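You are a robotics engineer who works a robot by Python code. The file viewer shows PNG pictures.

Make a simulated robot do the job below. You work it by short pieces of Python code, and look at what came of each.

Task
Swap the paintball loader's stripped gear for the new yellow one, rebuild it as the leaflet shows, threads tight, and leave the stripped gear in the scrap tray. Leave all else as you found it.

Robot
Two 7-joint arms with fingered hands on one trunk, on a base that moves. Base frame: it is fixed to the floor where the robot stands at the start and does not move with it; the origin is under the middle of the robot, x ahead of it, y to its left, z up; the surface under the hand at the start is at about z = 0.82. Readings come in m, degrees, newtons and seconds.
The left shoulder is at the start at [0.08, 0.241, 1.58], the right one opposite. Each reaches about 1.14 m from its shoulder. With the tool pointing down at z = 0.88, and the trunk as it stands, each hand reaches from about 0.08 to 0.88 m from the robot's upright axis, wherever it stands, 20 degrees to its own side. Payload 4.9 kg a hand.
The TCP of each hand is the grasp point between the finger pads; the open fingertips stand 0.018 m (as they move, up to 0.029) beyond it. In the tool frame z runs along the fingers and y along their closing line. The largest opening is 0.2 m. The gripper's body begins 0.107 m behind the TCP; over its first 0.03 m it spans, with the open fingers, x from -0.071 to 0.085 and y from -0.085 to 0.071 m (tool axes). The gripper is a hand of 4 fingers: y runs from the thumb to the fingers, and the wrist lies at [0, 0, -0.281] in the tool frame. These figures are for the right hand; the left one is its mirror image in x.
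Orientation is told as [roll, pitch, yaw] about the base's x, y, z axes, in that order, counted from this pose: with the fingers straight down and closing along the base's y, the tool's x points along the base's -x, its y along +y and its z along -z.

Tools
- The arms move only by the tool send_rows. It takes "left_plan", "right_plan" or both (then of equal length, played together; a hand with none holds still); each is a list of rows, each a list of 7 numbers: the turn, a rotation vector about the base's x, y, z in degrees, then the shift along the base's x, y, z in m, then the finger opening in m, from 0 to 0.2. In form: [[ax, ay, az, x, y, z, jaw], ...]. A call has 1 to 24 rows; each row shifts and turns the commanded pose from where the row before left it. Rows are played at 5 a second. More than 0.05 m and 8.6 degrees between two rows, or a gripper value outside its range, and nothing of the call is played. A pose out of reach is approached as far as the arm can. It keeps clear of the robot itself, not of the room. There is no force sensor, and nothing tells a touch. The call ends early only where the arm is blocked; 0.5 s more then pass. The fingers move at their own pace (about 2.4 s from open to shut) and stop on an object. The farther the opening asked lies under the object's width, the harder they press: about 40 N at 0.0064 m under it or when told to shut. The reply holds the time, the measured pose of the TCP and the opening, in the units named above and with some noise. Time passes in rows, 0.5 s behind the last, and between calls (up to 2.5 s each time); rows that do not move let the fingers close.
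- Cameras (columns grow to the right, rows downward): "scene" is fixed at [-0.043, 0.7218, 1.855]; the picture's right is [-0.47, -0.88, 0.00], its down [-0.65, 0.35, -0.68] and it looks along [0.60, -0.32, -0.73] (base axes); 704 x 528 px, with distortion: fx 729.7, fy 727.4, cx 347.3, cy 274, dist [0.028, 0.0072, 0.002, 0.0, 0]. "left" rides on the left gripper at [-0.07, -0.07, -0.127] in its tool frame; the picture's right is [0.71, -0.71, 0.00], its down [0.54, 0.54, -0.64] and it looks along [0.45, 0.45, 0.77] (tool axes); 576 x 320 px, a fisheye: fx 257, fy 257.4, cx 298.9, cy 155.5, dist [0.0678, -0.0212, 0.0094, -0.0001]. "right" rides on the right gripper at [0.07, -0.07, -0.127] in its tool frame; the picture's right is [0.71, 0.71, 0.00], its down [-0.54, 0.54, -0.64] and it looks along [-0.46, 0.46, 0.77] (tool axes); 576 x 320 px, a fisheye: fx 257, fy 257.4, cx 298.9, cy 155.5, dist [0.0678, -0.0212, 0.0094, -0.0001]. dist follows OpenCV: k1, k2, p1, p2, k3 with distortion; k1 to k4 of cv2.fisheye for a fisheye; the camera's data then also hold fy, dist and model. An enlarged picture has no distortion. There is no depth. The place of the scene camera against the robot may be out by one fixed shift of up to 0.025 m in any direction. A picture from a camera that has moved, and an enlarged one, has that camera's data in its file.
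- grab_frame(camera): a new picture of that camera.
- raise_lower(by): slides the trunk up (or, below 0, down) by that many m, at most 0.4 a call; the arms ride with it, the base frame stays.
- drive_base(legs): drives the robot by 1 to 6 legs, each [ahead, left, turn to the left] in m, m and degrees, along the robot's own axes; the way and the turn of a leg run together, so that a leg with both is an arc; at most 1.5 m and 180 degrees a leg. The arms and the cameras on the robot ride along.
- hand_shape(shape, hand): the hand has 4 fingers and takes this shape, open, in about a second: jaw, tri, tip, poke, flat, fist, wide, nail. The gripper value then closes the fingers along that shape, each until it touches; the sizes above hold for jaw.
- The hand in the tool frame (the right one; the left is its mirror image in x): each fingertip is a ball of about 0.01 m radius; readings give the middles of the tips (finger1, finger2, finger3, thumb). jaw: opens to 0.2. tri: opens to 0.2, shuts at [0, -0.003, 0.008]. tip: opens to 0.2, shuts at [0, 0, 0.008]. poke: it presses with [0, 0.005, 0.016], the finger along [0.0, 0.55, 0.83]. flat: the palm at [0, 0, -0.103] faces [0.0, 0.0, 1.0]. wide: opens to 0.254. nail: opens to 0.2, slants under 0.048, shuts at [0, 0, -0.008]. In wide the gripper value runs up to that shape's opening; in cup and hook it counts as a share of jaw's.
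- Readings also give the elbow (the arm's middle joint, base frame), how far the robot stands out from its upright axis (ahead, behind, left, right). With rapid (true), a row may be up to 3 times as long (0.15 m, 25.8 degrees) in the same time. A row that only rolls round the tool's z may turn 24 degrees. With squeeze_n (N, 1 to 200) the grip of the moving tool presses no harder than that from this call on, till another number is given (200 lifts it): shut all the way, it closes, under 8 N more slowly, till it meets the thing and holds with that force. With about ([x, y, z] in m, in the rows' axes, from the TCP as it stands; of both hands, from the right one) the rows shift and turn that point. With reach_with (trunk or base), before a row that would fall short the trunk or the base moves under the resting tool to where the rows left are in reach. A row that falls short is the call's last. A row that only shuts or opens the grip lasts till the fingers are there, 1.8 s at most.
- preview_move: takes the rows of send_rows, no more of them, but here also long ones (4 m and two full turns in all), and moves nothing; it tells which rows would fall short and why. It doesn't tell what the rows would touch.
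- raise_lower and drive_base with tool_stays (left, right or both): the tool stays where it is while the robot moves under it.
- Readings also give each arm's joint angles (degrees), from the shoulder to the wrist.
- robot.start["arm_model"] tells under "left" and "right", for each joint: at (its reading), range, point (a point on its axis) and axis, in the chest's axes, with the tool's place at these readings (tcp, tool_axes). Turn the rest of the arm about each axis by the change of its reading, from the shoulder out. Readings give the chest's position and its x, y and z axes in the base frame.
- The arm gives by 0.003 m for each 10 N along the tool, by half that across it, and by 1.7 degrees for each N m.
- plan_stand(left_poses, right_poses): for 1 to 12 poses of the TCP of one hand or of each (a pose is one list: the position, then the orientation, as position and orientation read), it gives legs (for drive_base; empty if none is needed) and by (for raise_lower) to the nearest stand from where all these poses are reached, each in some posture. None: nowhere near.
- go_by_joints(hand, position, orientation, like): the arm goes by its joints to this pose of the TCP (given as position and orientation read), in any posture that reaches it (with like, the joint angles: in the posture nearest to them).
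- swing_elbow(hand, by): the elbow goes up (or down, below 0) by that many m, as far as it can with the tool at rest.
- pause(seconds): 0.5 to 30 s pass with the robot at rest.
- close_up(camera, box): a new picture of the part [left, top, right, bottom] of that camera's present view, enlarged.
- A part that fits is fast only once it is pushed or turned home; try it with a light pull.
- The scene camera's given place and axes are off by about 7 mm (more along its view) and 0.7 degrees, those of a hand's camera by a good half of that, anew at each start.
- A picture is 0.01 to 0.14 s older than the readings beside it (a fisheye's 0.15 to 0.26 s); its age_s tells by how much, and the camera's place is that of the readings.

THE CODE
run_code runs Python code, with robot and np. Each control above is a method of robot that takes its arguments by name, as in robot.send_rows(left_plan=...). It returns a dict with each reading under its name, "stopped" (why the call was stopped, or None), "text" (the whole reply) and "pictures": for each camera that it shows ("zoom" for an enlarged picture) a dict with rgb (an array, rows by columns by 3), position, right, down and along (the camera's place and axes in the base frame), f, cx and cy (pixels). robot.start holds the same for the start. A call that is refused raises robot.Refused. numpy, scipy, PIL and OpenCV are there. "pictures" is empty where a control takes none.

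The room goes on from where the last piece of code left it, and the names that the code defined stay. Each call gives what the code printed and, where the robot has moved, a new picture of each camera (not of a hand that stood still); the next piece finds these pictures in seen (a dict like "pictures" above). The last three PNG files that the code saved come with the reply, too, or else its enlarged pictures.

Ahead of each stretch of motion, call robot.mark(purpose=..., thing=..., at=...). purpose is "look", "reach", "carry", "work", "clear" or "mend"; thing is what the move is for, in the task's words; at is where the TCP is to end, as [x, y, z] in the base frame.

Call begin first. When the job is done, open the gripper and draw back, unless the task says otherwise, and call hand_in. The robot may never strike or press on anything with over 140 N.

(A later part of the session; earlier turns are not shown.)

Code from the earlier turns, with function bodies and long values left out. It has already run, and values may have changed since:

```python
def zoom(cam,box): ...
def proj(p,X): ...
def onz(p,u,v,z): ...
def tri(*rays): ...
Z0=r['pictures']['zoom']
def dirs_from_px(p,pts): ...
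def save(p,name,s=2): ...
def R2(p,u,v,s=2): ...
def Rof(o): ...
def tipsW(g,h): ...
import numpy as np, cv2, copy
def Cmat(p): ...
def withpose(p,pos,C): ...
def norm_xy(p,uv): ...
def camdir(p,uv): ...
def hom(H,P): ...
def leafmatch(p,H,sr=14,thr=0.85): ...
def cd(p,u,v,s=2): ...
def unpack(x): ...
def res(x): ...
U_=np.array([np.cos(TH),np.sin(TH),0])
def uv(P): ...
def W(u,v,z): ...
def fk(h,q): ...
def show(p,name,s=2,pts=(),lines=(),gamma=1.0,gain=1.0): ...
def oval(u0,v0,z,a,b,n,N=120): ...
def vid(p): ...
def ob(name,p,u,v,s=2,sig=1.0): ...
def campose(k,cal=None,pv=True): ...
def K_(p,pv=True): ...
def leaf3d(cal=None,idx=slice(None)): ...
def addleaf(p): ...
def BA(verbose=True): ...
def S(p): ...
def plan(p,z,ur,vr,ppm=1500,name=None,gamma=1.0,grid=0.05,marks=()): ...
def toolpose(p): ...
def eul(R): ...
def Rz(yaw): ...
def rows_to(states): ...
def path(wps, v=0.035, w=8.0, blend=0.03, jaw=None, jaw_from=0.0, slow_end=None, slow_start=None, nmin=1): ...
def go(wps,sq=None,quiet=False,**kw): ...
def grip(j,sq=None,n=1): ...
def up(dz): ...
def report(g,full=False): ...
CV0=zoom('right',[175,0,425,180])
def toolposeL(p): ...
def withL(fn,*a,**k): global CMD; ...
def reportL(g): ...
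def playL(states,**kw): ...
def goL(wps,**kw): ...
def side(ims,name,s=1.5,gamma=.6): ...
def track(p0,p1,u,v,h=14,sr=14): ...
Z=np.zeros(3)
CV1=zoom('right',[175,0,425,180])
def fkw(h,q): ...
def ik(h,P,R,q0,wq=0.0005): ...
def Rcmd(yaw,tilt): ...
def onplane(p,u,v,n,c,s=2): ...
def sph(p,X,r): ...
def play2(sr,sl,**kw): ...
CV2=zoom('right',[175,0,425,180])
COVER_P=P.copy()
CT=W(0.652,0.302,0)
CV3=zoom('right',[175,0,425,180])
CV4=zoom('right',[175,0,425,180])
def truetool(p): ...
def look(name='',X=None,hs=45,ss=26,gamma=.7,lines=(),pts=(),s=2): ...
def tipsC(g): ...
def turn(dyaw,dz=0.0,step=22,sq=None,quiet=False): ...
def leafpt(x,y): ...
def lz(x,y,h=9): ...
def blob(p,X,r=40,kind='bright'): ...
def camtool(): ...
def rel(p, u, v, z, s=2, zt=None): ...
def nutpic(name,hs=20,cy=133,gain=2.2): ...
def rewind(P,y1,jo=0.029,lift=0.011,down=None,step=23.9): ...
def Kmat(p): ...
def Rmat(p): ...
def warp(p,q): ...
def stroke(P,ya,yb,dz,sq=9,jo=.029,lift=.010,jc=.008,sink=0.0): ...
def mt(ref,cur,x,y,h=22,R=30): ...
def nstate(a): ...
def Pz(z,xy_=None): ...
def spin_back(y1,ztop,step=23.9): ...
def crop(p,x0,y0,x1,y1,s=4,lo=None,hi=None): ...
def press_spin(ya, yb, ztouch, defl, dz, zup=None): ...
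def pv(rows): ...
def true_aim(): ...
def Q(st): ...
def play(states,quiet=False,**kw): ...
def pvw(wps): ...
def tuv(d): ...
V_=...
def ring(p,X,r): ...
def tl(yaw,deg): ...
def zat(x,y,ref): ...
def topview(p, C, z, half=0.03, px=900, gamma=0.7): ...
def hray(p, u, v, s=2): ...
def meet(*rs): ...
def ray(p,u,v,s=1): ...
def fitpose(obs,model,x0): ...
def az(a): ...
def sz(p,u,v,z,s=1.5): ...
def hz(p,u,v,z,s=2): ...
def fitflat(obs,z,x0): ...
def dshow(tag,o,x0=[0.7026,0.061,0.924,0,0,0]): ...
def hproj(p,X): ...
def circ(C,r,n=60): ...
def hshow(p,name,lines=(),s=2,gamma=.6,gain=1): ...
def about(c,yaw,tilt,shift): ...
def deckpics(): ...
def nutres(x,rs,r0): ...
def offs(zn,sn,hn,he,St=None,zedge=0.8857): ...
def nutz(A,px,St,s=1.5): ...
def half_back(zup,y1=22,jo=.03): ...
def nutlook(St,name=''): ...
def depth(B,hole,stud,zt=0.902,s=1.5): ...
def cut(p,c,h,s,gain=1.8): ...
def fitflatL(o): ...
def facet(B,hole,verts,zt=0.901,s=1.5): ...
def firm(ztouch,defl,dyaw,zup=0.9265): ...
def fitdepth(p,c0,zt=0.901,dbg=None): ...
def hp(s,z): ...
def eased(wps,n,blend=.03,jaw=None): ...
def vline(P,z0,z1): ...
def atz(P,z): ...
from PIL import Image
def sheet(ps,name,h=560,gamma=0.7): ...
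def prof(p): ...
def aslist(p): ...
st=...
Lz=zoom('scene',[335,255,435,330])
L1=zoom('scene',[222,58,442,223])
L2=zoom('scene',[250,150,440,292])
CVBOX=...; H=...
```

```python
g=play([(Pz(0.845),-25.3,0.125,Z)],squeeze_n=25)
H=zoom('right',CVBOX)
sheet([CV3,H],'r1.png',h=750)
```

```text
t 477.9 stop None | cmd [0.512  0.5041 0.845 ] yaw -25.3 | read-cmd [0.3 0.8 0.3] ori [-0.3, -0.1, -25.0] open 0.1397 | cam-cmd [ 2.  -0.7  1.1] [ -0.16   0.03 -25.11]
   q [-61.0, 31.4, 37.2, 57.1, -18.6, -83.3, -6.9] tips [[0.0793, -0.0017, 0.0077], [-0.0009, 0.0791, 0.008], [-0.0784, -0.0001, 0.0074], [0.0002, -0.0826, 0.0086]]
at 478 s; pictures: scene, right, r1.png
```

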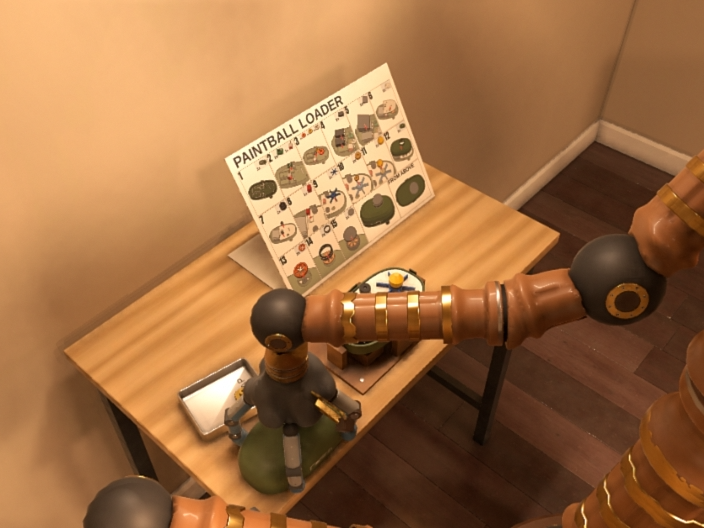

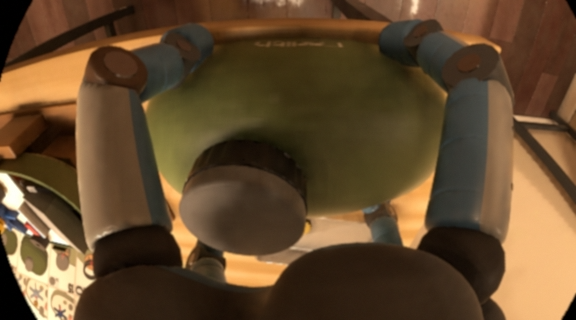

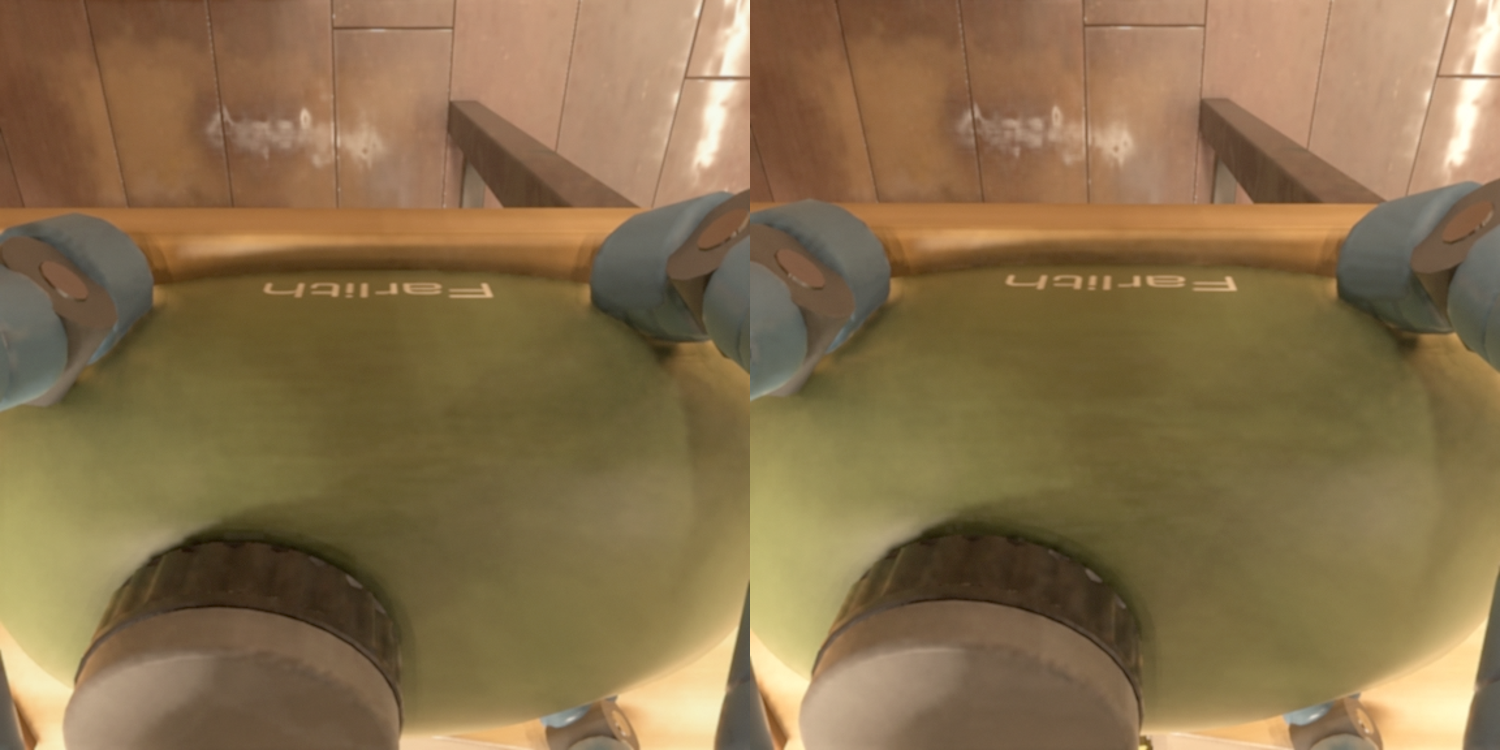

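```python
T0=COVER_P+0.0025*U_+0.003*V_
tu,tv=uv(T0)[:2]
robot.mark(purpose='carry',thing='top cover',at=[float(T0[0]),float(T0[1]),0.915])
st=eased([(W(0.654,0.302,0.90),-25.3),(W(0.664,0.265,0.965),-25.3),(W(0.69,0.12,0.982),-25.3),(W(tu,tv,0.975),-25.3),(W(tu,tv,0.942),-25.3)],20,blend=0.03)
print([np.round(uv(s[0]),3) for s in st], st[-1])
g=play(st)
H=zoom('right',CVBOX); A=zoom('scene',[315,255,445,375])
show(A,'s.png',s=1.8,gamma=0.7); sheet([CV2,H],'r1.png',h=750)
```

```text
[array([0.652, 0.302, 0.849]), array([0.652, 0.302, 0.855]), array([0.653, 0.302, 0.863]), array([0.653, 0.302, 0.875]), array([0.654, 0.3  , 0.891]), array([0.656, 0.294, 0.911]), array([0.659, 0.283, 0.934]), array([0.664, 0.264, 0.957]), array([0.669, 0.235, 0.968]), array([0.675, 0.202, 0.972]), array([0.681, 0.169, 0.976]), array([0.687, 0.138, 0.98 ]), array([0.692, 0.108, 0.98 ]), array([0.697, 0.083, 0.979]), array([0.7  , 0.062, 0.976]), array([0.703, 0.047, 0.97 ]), array([0.704, 0.042, 0.959]), array([0.704, 0.042, 0.951]), array([0.704, 0.042, 0.945]), array([0.704, 0.042, 0.942])] (array([0.6485, 0.2773, 0.942 ]), np.float64(-25.3), 0.125, array([0., 0., 0.]))
t 482.3 stop None | cmd [0.6485 0.2773 0.942 ] yaw -25.3 | read-cmd [0.  0.  0.6] ori [-0.3, 0.0, -25.0] open 0.1394 | cam-cmd [1.5 1.2 1.7] [ -0.24  -0.08 -25.03]
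   q [-55.2, 14.5, 44.5, 95.2, -10.6, -105.5, -28.5] tips [[0.0793, -0.0031, 0.0085], [-0.0005, 0.0781, 0.0082], [-0.0792, -0.0022, 0.0084], [0.0006, -0.0825, 0.0078]]
at 482 s; pictures: scene, right, s.png, r1.png
```

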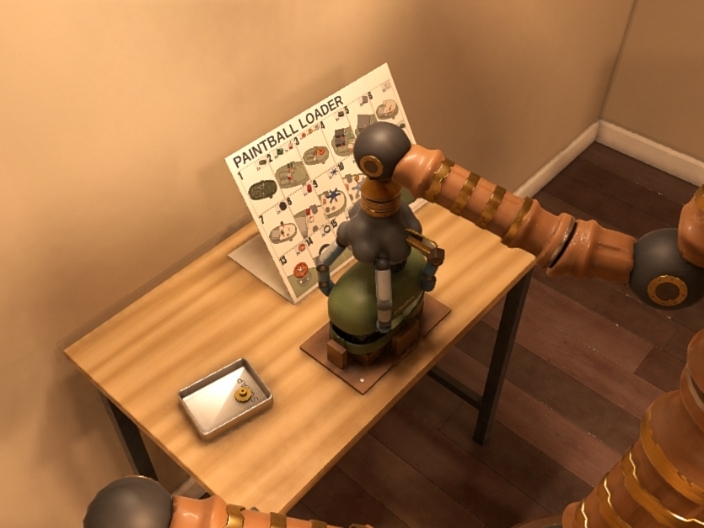

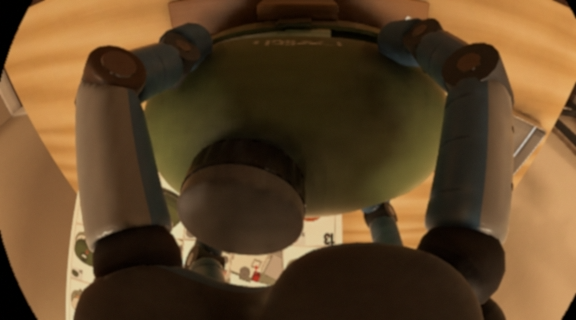

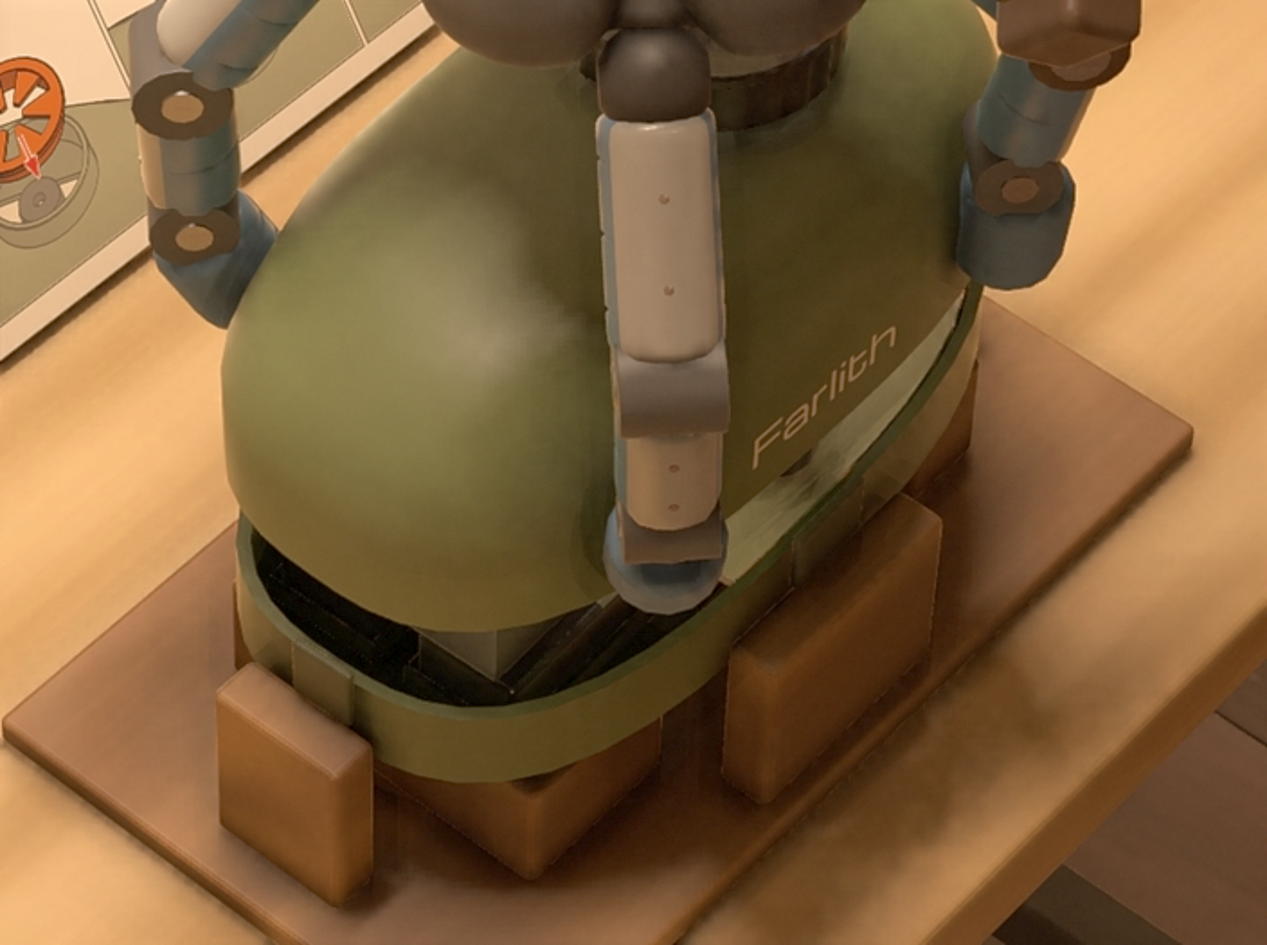

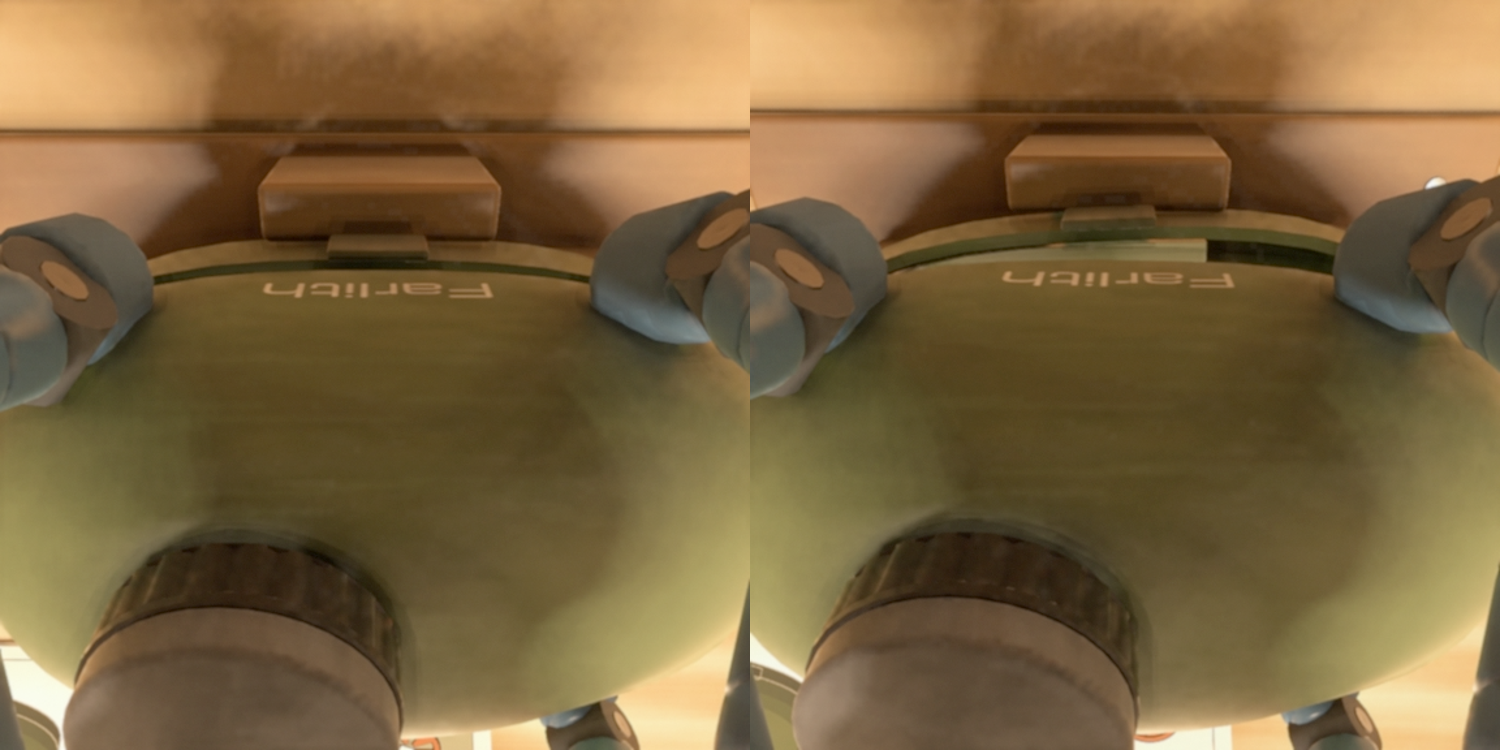

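```python
H1=zoom('right',[225,0,375,90]); A1=zoom('scene',[322,300,402,362]); A2=zoom('scene',[372,280,432,340])
show(H1,'h.png',s=2,gamma=0.55); show(A1,'s1.png',s=1.5,gamma=0.6); show(A2,'s2.png',s=1.5,gamma=0.6)
print(H1['f'],H1['rgb'].shape, A1['rgb'].shape, A2['rgb'].shape)
```

```text
863.5 (576, 576, 3) (525, 704, 3) (525, 704, 3)
at 482 s; pictures: h.png, s1.png, s2.png
```

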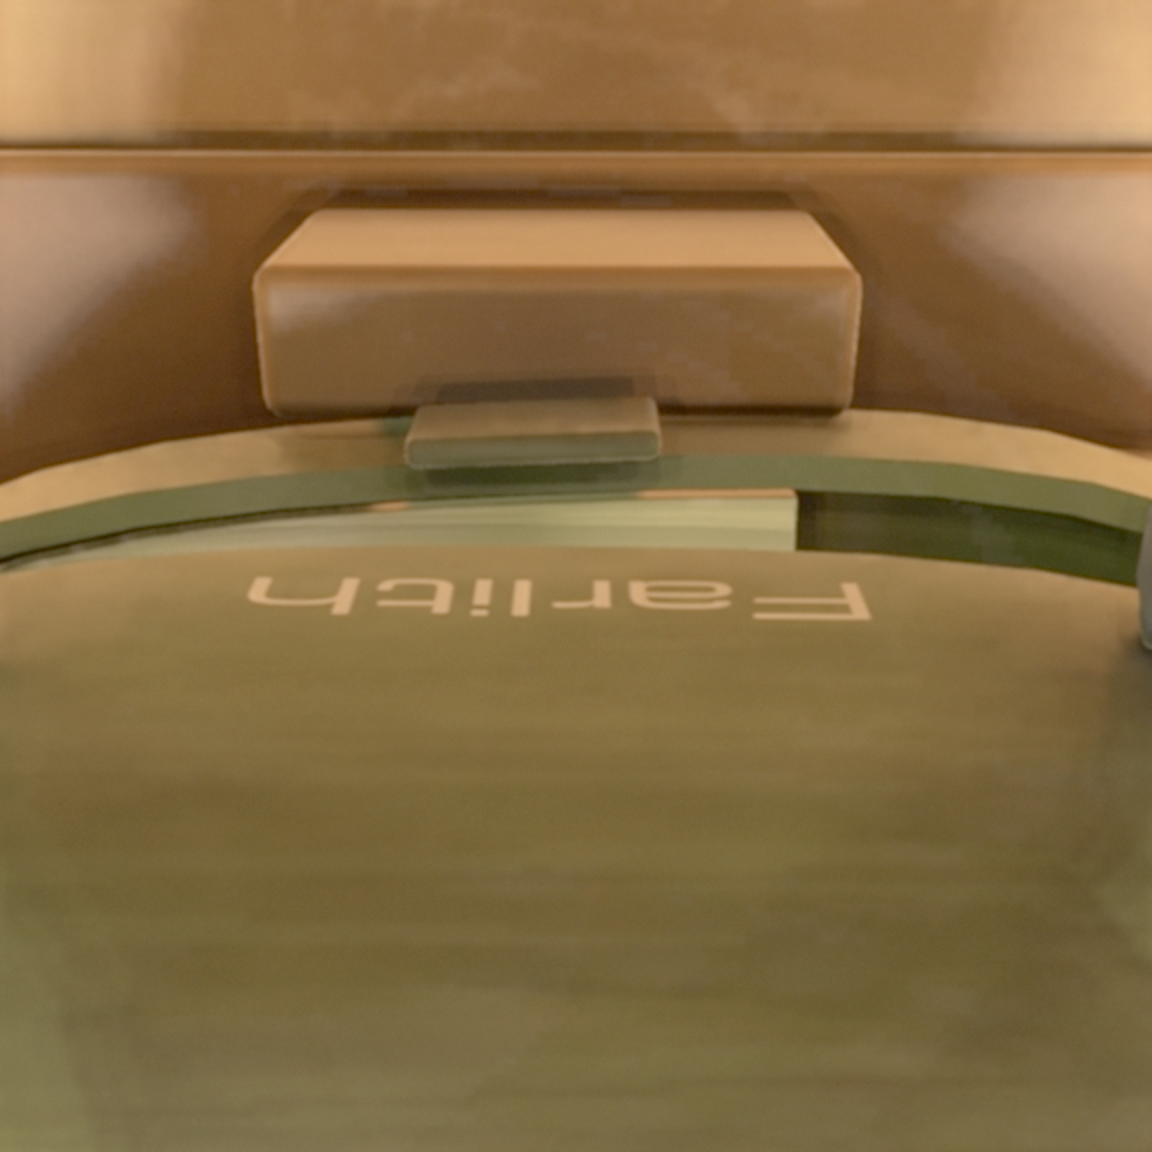

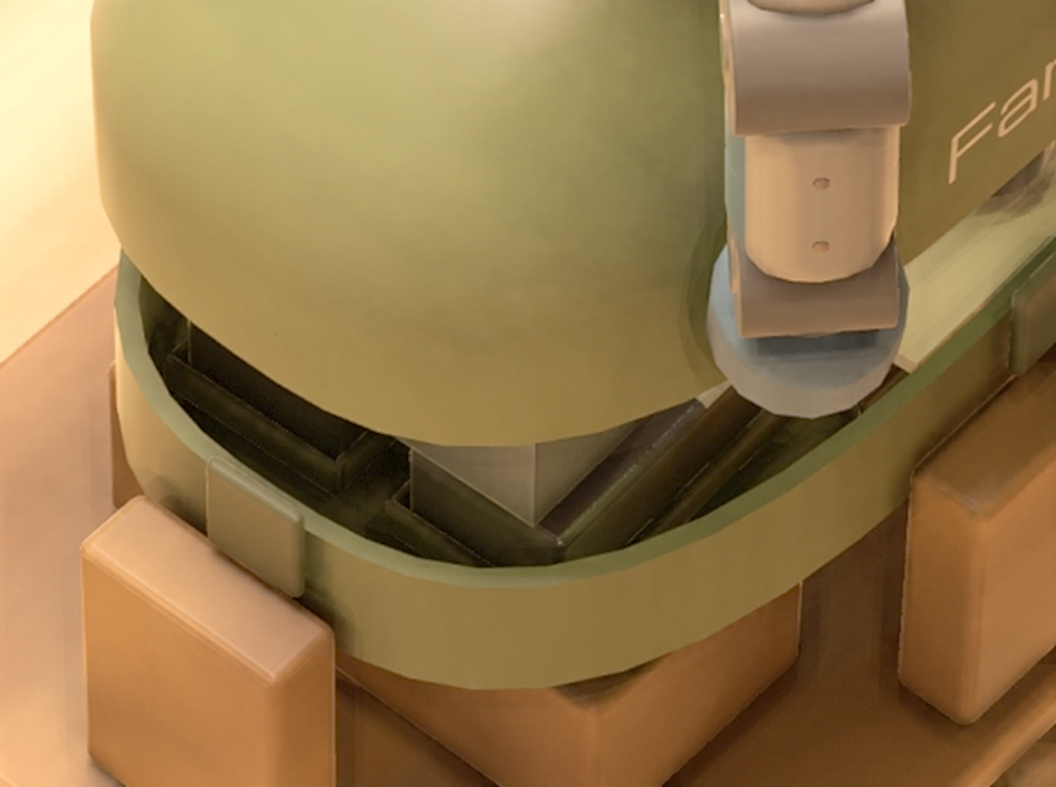

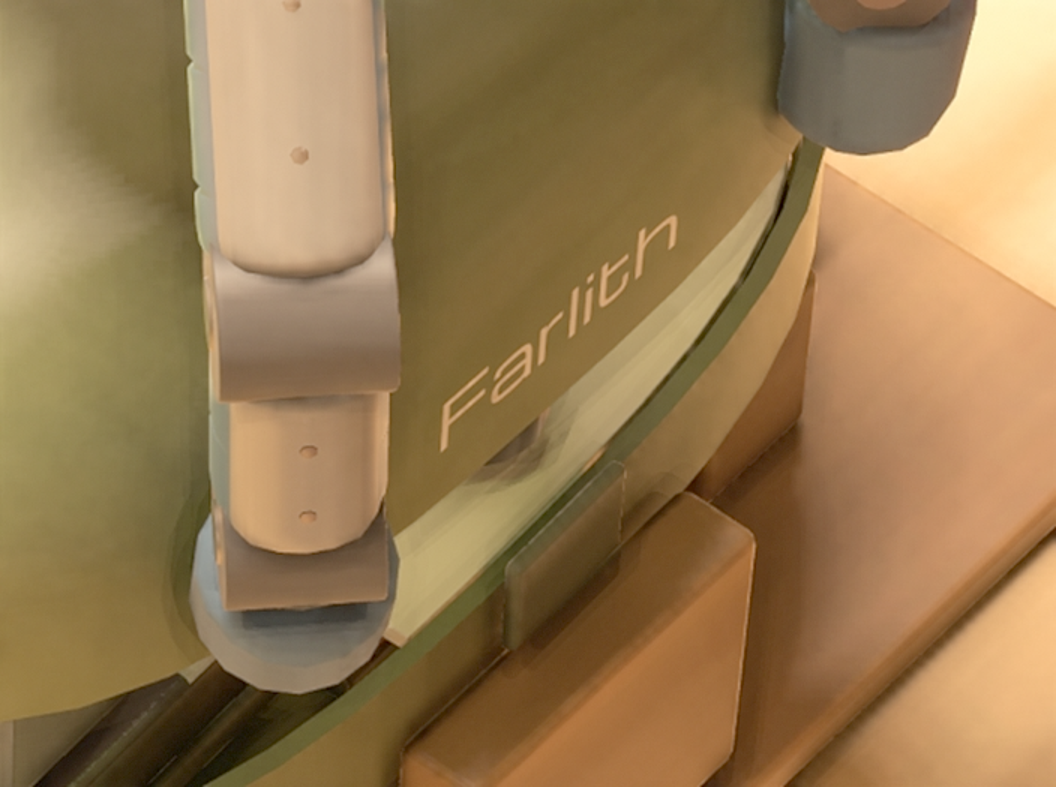

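```python
for nm,a,h in [('Fb',(440,452),(856,583)),('Ft',(444,405),(873,621)),('hb',(677,243),(254,577)),('tabF',(506,566),(657,459)),('tabh',(613,461),(412,467))]:
    P,r=meet(ray(S(A2),*a,1.5),hray(H1,*h,2)); print(nm,uv(P),round(r,2))
# loader rim outer edge and cover bottom edge in hand view
rimH=[(0,527),(190,486),(380,472),(660,459),(790,456),(960,463),(1140,500)]
covH=[(20,571),(200,554),(400,547),(600,547),(800,551),(960,562),(1120,584)]
print('rim',[tuple(np.round(uv(hz(H1,*p,0.887))[:2],4)) for p in rimH])
print('cov',[tuple(np.round(uv(hz(H1,*p,0.9145))[:2],4)) for p in covH])
show(CV0,'r1.png',s=2,gamma=0.55); show(CV1,'r2.png',s=2,gamma=0.55); show(Z0,'r3.png',s=2,gamma=0.7)
```

```text
Fb [0.6463 0.0638 0.9274] 0.53
Ft [0.6463 0.0639 0.9367] 0.39
hb [0.6456 0.0175 0.9286] 0.24
tabF [0.6449 0.0497 0.8933] 0.55
tabh [0.6454 0.0271 0.8939] 0.44
rim [(np.float64(0.652), np.float64(-0.014)), (np.float64(0.6483), np.float64(0.005)), (np.float64(0.6469), np.float64(0.0233)), (np.float64(0.6457), np.float64(0.05)), (np.float64(0.6453), np.float64(0.0624)), (np.float64(0.6458), np.float64(0.0786)), (np.float64(0.6489), np.float64(0.0964))]
cov [(np.float64(0.6488), np.float64(-0.0047)), (np.float64(0.6473), np.float64(0.0106)), (np.float64(0.6467), np.float64(0.0274)), (np.float64(0.6466), np.float64(0.044)), (np.float64(0.6468), np.float64(0.0607)), (np.float64(0.6476), np.float64(0.0742)), (np.float64(0.6492), np.float64(0.0879))]
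at 482 s; pictures: r1.png, r2.png, r3.png
```

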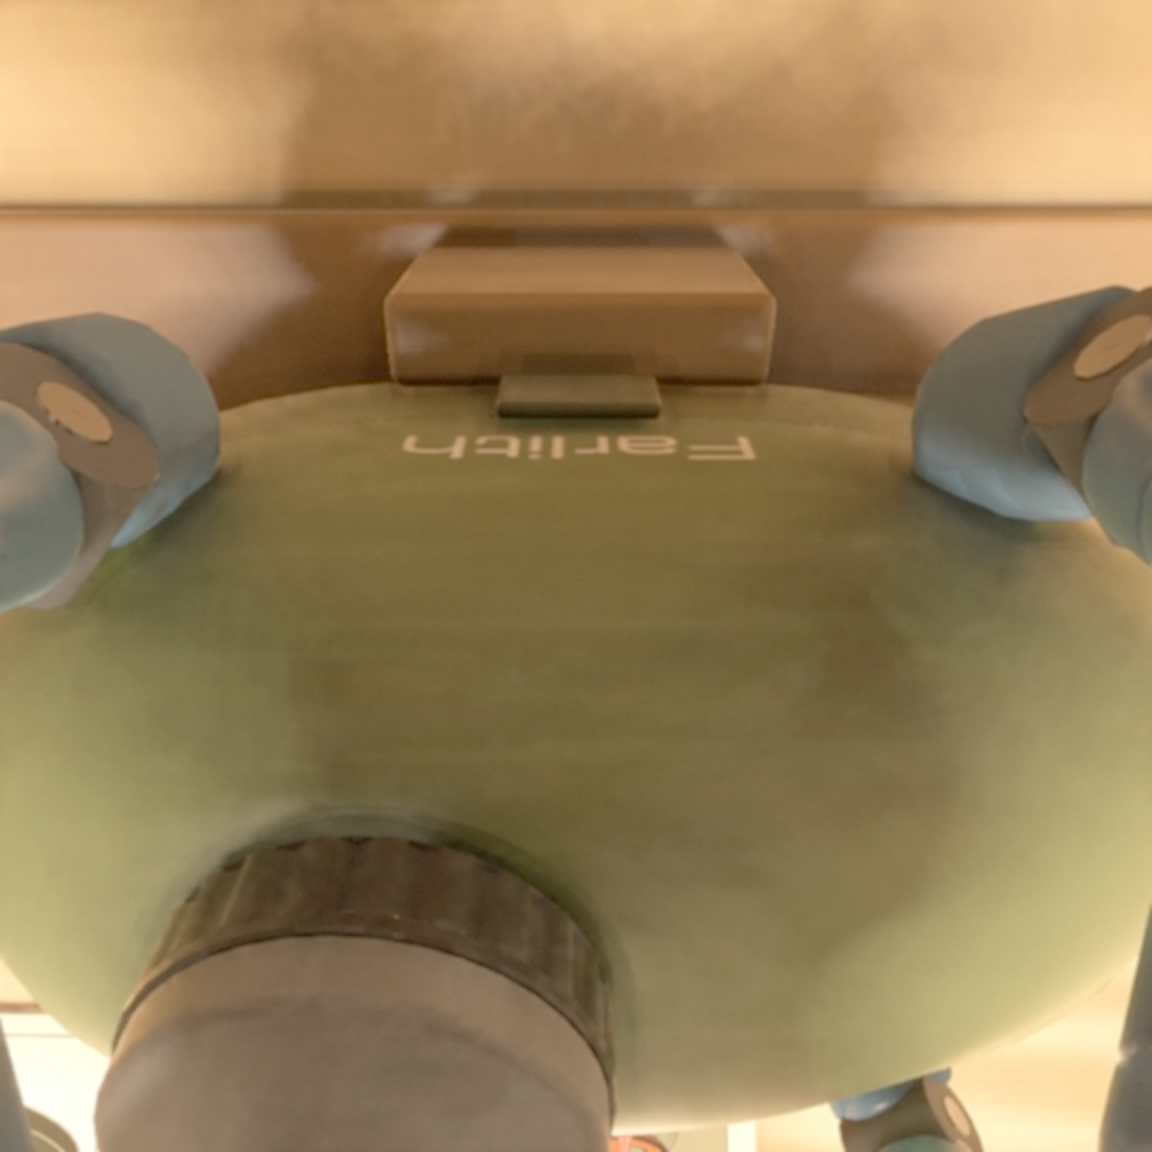

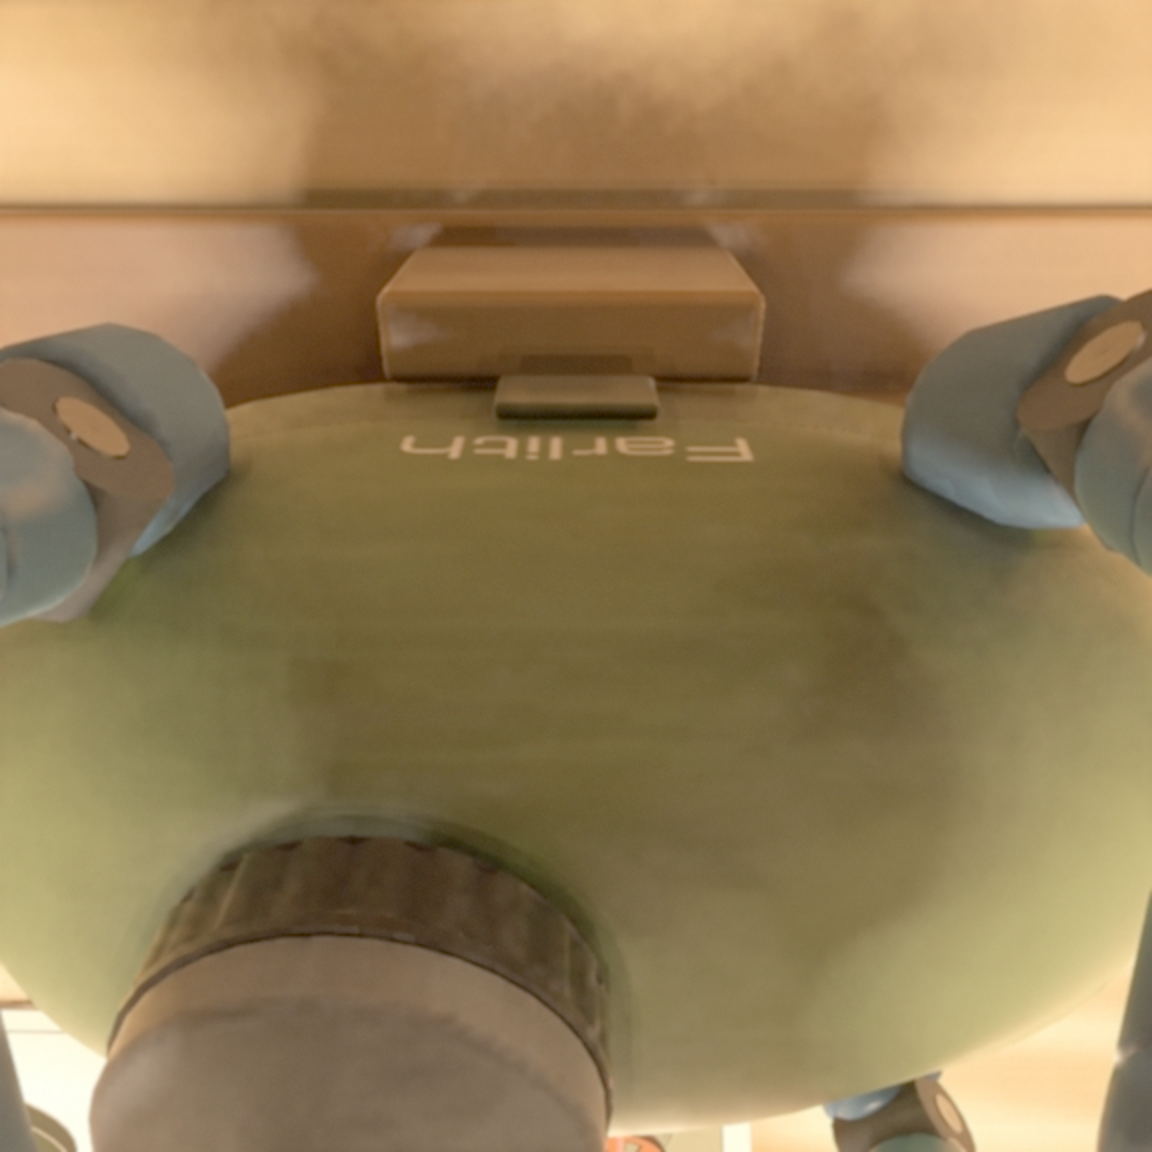

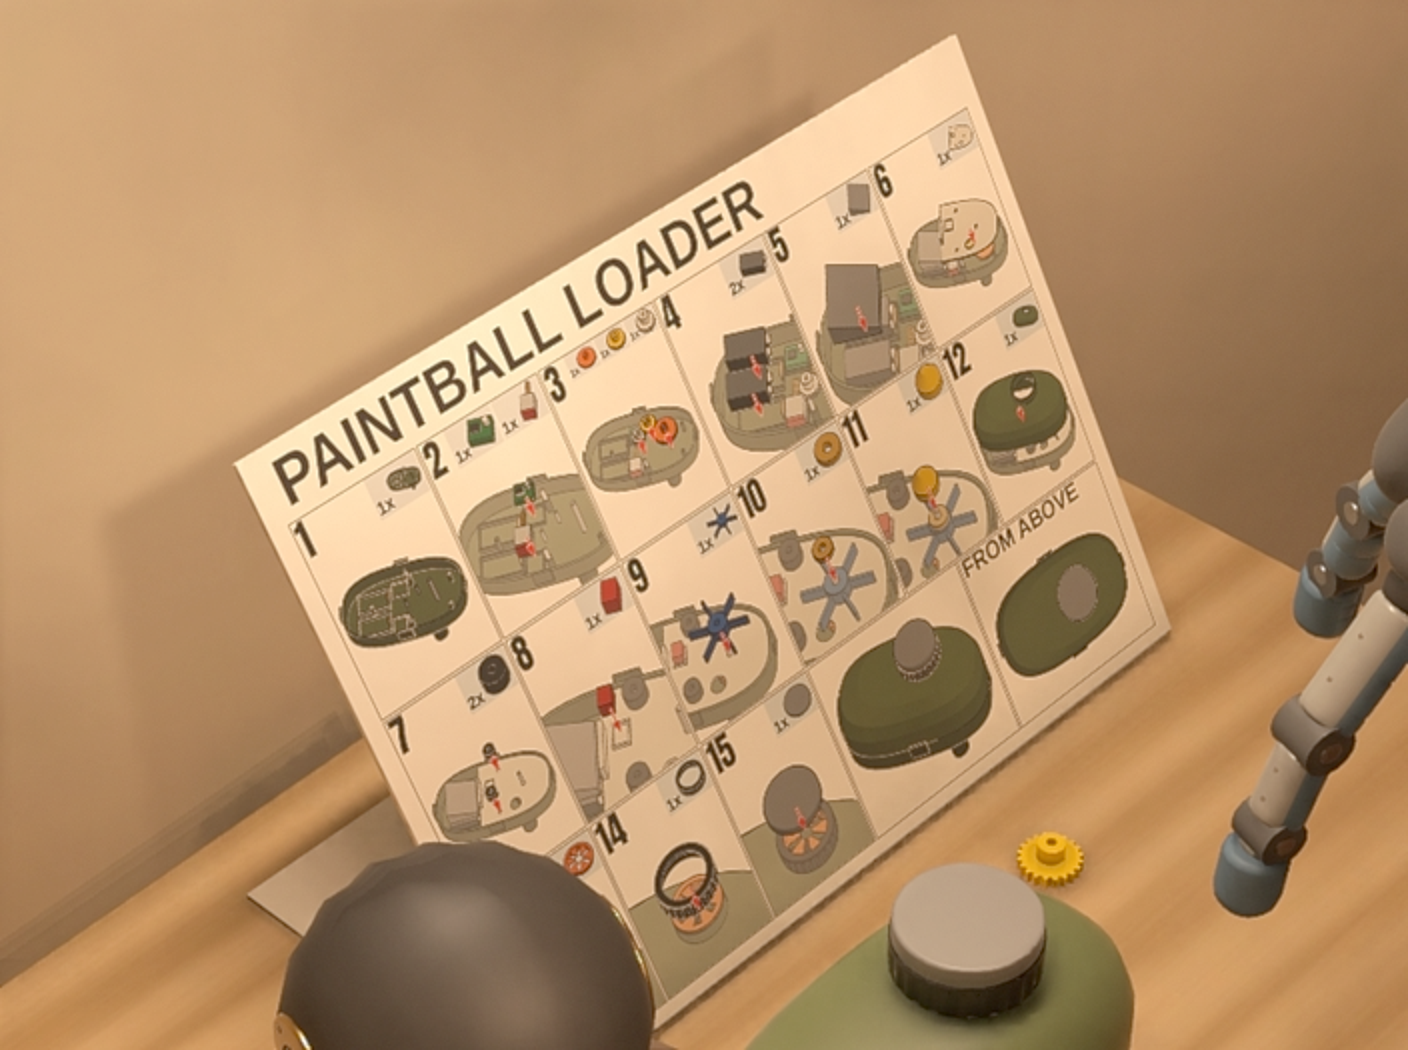

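```python
from scipy.optimize import least_squares
from scipy.ndimage import map_coordinates, gaussian_filter
from PIL import ImageDraw
def refine(p,pts,s,win=5):
    im=gaussian_filter(p['rgb'].astype(float),(0.7,0.7,0))**0.6
    pts=np.array(pts,float); out=[]
    for i,q in enumerate(pts):
        t=pts[min(i+1,len(pts)-1)]-pts[max(i-1,0)]; t/=np.linalg.norm(t); n=np.array([-t[1],t[0]])
        ds=np.arange(-win,win+.01,0.5); prof=0
        for k in (-4,-2,0,2,4):
            xy_=(q+k*t+ds[:,None]*n)/s-0.5
            prof=prof+np.stack([map_coordinates(im[...,c],[xy_[:,1],xy_[:,0]],order=1) for c in range(3)],1)
        gq=np.linalg.norm(np.gradient(prof,axis=0),axis=1); out.append(q+ds[gq.argmax()]*n)
    return np.array(out)
rimA1=refine(A1,[(115,305),(127,365),(150,405),(195,452)],1.5); rimA1b=refine(A1,[(315,540),(345,557),(400,576),(470,587),(550,586),(640,567),(730,530),(830,470),(920,400),(1000,322)],1.5)
covA1=refine(A1,[(104,215),(120,245),(160,295),(220,352),(300,400),(380,432),(440,445),(520,445),(600,432),(690,400)],1.5)
rimA2=refine(A2,[(260,775),(330,722),(400,668),(490,592)],1.5); rimA2b=refine(A2,[(640,445),(700,378),(760,290),(805,213)],1.5)
covA2=refine(A2,[(405,528),(470,478),(560,398),(640,325),(720,240),(775,175)],1.5)
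rimHh=refine(H1,[(10,524),(100,503),(190,486),(300,478),(380,472)],2); rimHb=refine(H1,[(680,458),(790,456),(880,460),(960,463),(1060,483),(1130,498)],2)
covHh=refine(H1,[(20,571),(110,561),(200,554),(400,547),(600,547),(780,551),(960,562),(1050,573),(1120,584)],2)
def dots(name,P,src):
    im=Image.open(src).convert('RGB'); d=ImageDraw.Draw(im)
    for q in P: d.ellipse([q[0]-2,q[1]-2,q[0]+2,q[1]+2],fill=(255,0,0))
    im.save(name)
dots('d1.png',np.vstack([rimA1,rimA1b,covA1]),'s1.png'); dots('d2.png',np.vstack([rimA2,rimA2b,covA2]),'s2.png'); dots('d3.png',np.vstack([rimHh,rimHb,covHh]),'h.png')
def R_(p,P,s,hand=False): return [ (hray(p,*q,s) if hand else ray(S(p),*q,s)) for q in P]
rimR=R_(A1,np.vstack([rimA1,rimA1b]),1.5)+R_(A2,np.vstack([rimA2,rimA2b]),1.5)+R_(H1,np.vstack([rimHh,rimHb]),2,True)
covR=R_(A1,covA1,1.5)+R_(A2,covA2,1.5)+R_(H1,covHh,2,True)
def resid(rays,cu,cv,z,yaw,a,b,n,tu=0,tv=0):
    c=W(cu,cv,z); nrm=np.array([0,0,1.])-tu*U_-tv*V_; out=[]
    e1=np.cos(yaw)*U_+np.sin(yaw)*V_; e2=-np.sin(yaw)*U_+np.cos(yaw)*V_
    for o,d in rays:
        P=o+d*((c-o)@nrm)/(d@nrm)-c; x,y=P@e1,P@e2
        F=(abs(x/b)**n+abs(y/a)**n)**(1/n); gx=abs(x/b)**(n-1)/b*F**(1-n); gy=abs(y/a)**(n-1)/a*F**(1-n)
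        out.append((F-1)/np.hypot(gx,gy)*1000)
    return np.array(out)
r=least_squares(lambda x:np.r_[resid(rimR,x[0],x[1],0.887,x[2],x[3],x[4],x[5]),(x[0]-0.7035)*2000,(x[1]-0.0405)*2000],[0.7035,0.0405,0.03,0.105,0.058,2.8],x_scale=[.001,.001,.01,.001,.001,.1])
print(np.round(r.x,4),np.degrees(r.x[2]),np.round(r.fun,1)); LX=r.x
for tilt in (0,1):
    q=least_squares(lambda x:np.r_[resid(covR,x[0],x[1],x[2],x[3],*LX[3:],tv=x[4]*tilt),x[4]*10],[0.7035,0.0405,0.914,0,0],x_scale=[.001,.001,.001,.01,.01])
    print(np.round(q.x,4),np.degrees(q.x[3:]),np.round(q.fun,1))
```

```text
[0.7032 0.0404 0.0341 0.0982 0.0569 2.7269] 1.952083775996718 [-0.5 -0.3 -0.1 -0.   0.1  0.1  0.2  0.3  0.1 -0.3 -0.6 -0.7 -0.7 -0.8 -0.6 -1.1 -1.  -0.8 -0.8 -0.8 -0.4  0.3  0.7  0.5  0.4  0.5  0.5  0.8  0.9  0.9  1.
  1.1  1.2 -0.5 -0.2]
[ 0.7026  0.0423  0.9175 -0.0031  0.    ] [-0.1795  0.    ] [-0.6 -0.4 -0.1  0.3  0.1  0.3  0.3  0.2  0.  -0.1 -0.6  0.3 -0.5 -0.4 -0.2  0.1  0.5  0.2  0.1 -0.1 -0.  -0.2 -0.1  0.  -0.1  0. ]
[ 0.7022  0.0414  0.9189 -0.0146 -0.0315] [-0.8374 -1.8059] [-0.2 -0.1  0.1  0.3 -0.1  0.   0.  -0.  -0.1 -0.1 -0.4  0.6 -0.2 -0.1  0.   0.2  0.1 -0.  -0.1 -0.2 -0.1 -0.1  0.   0.1  0.1 -0.3]
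at 482 s; pictures: d1.png, d2.png, d3.png
```

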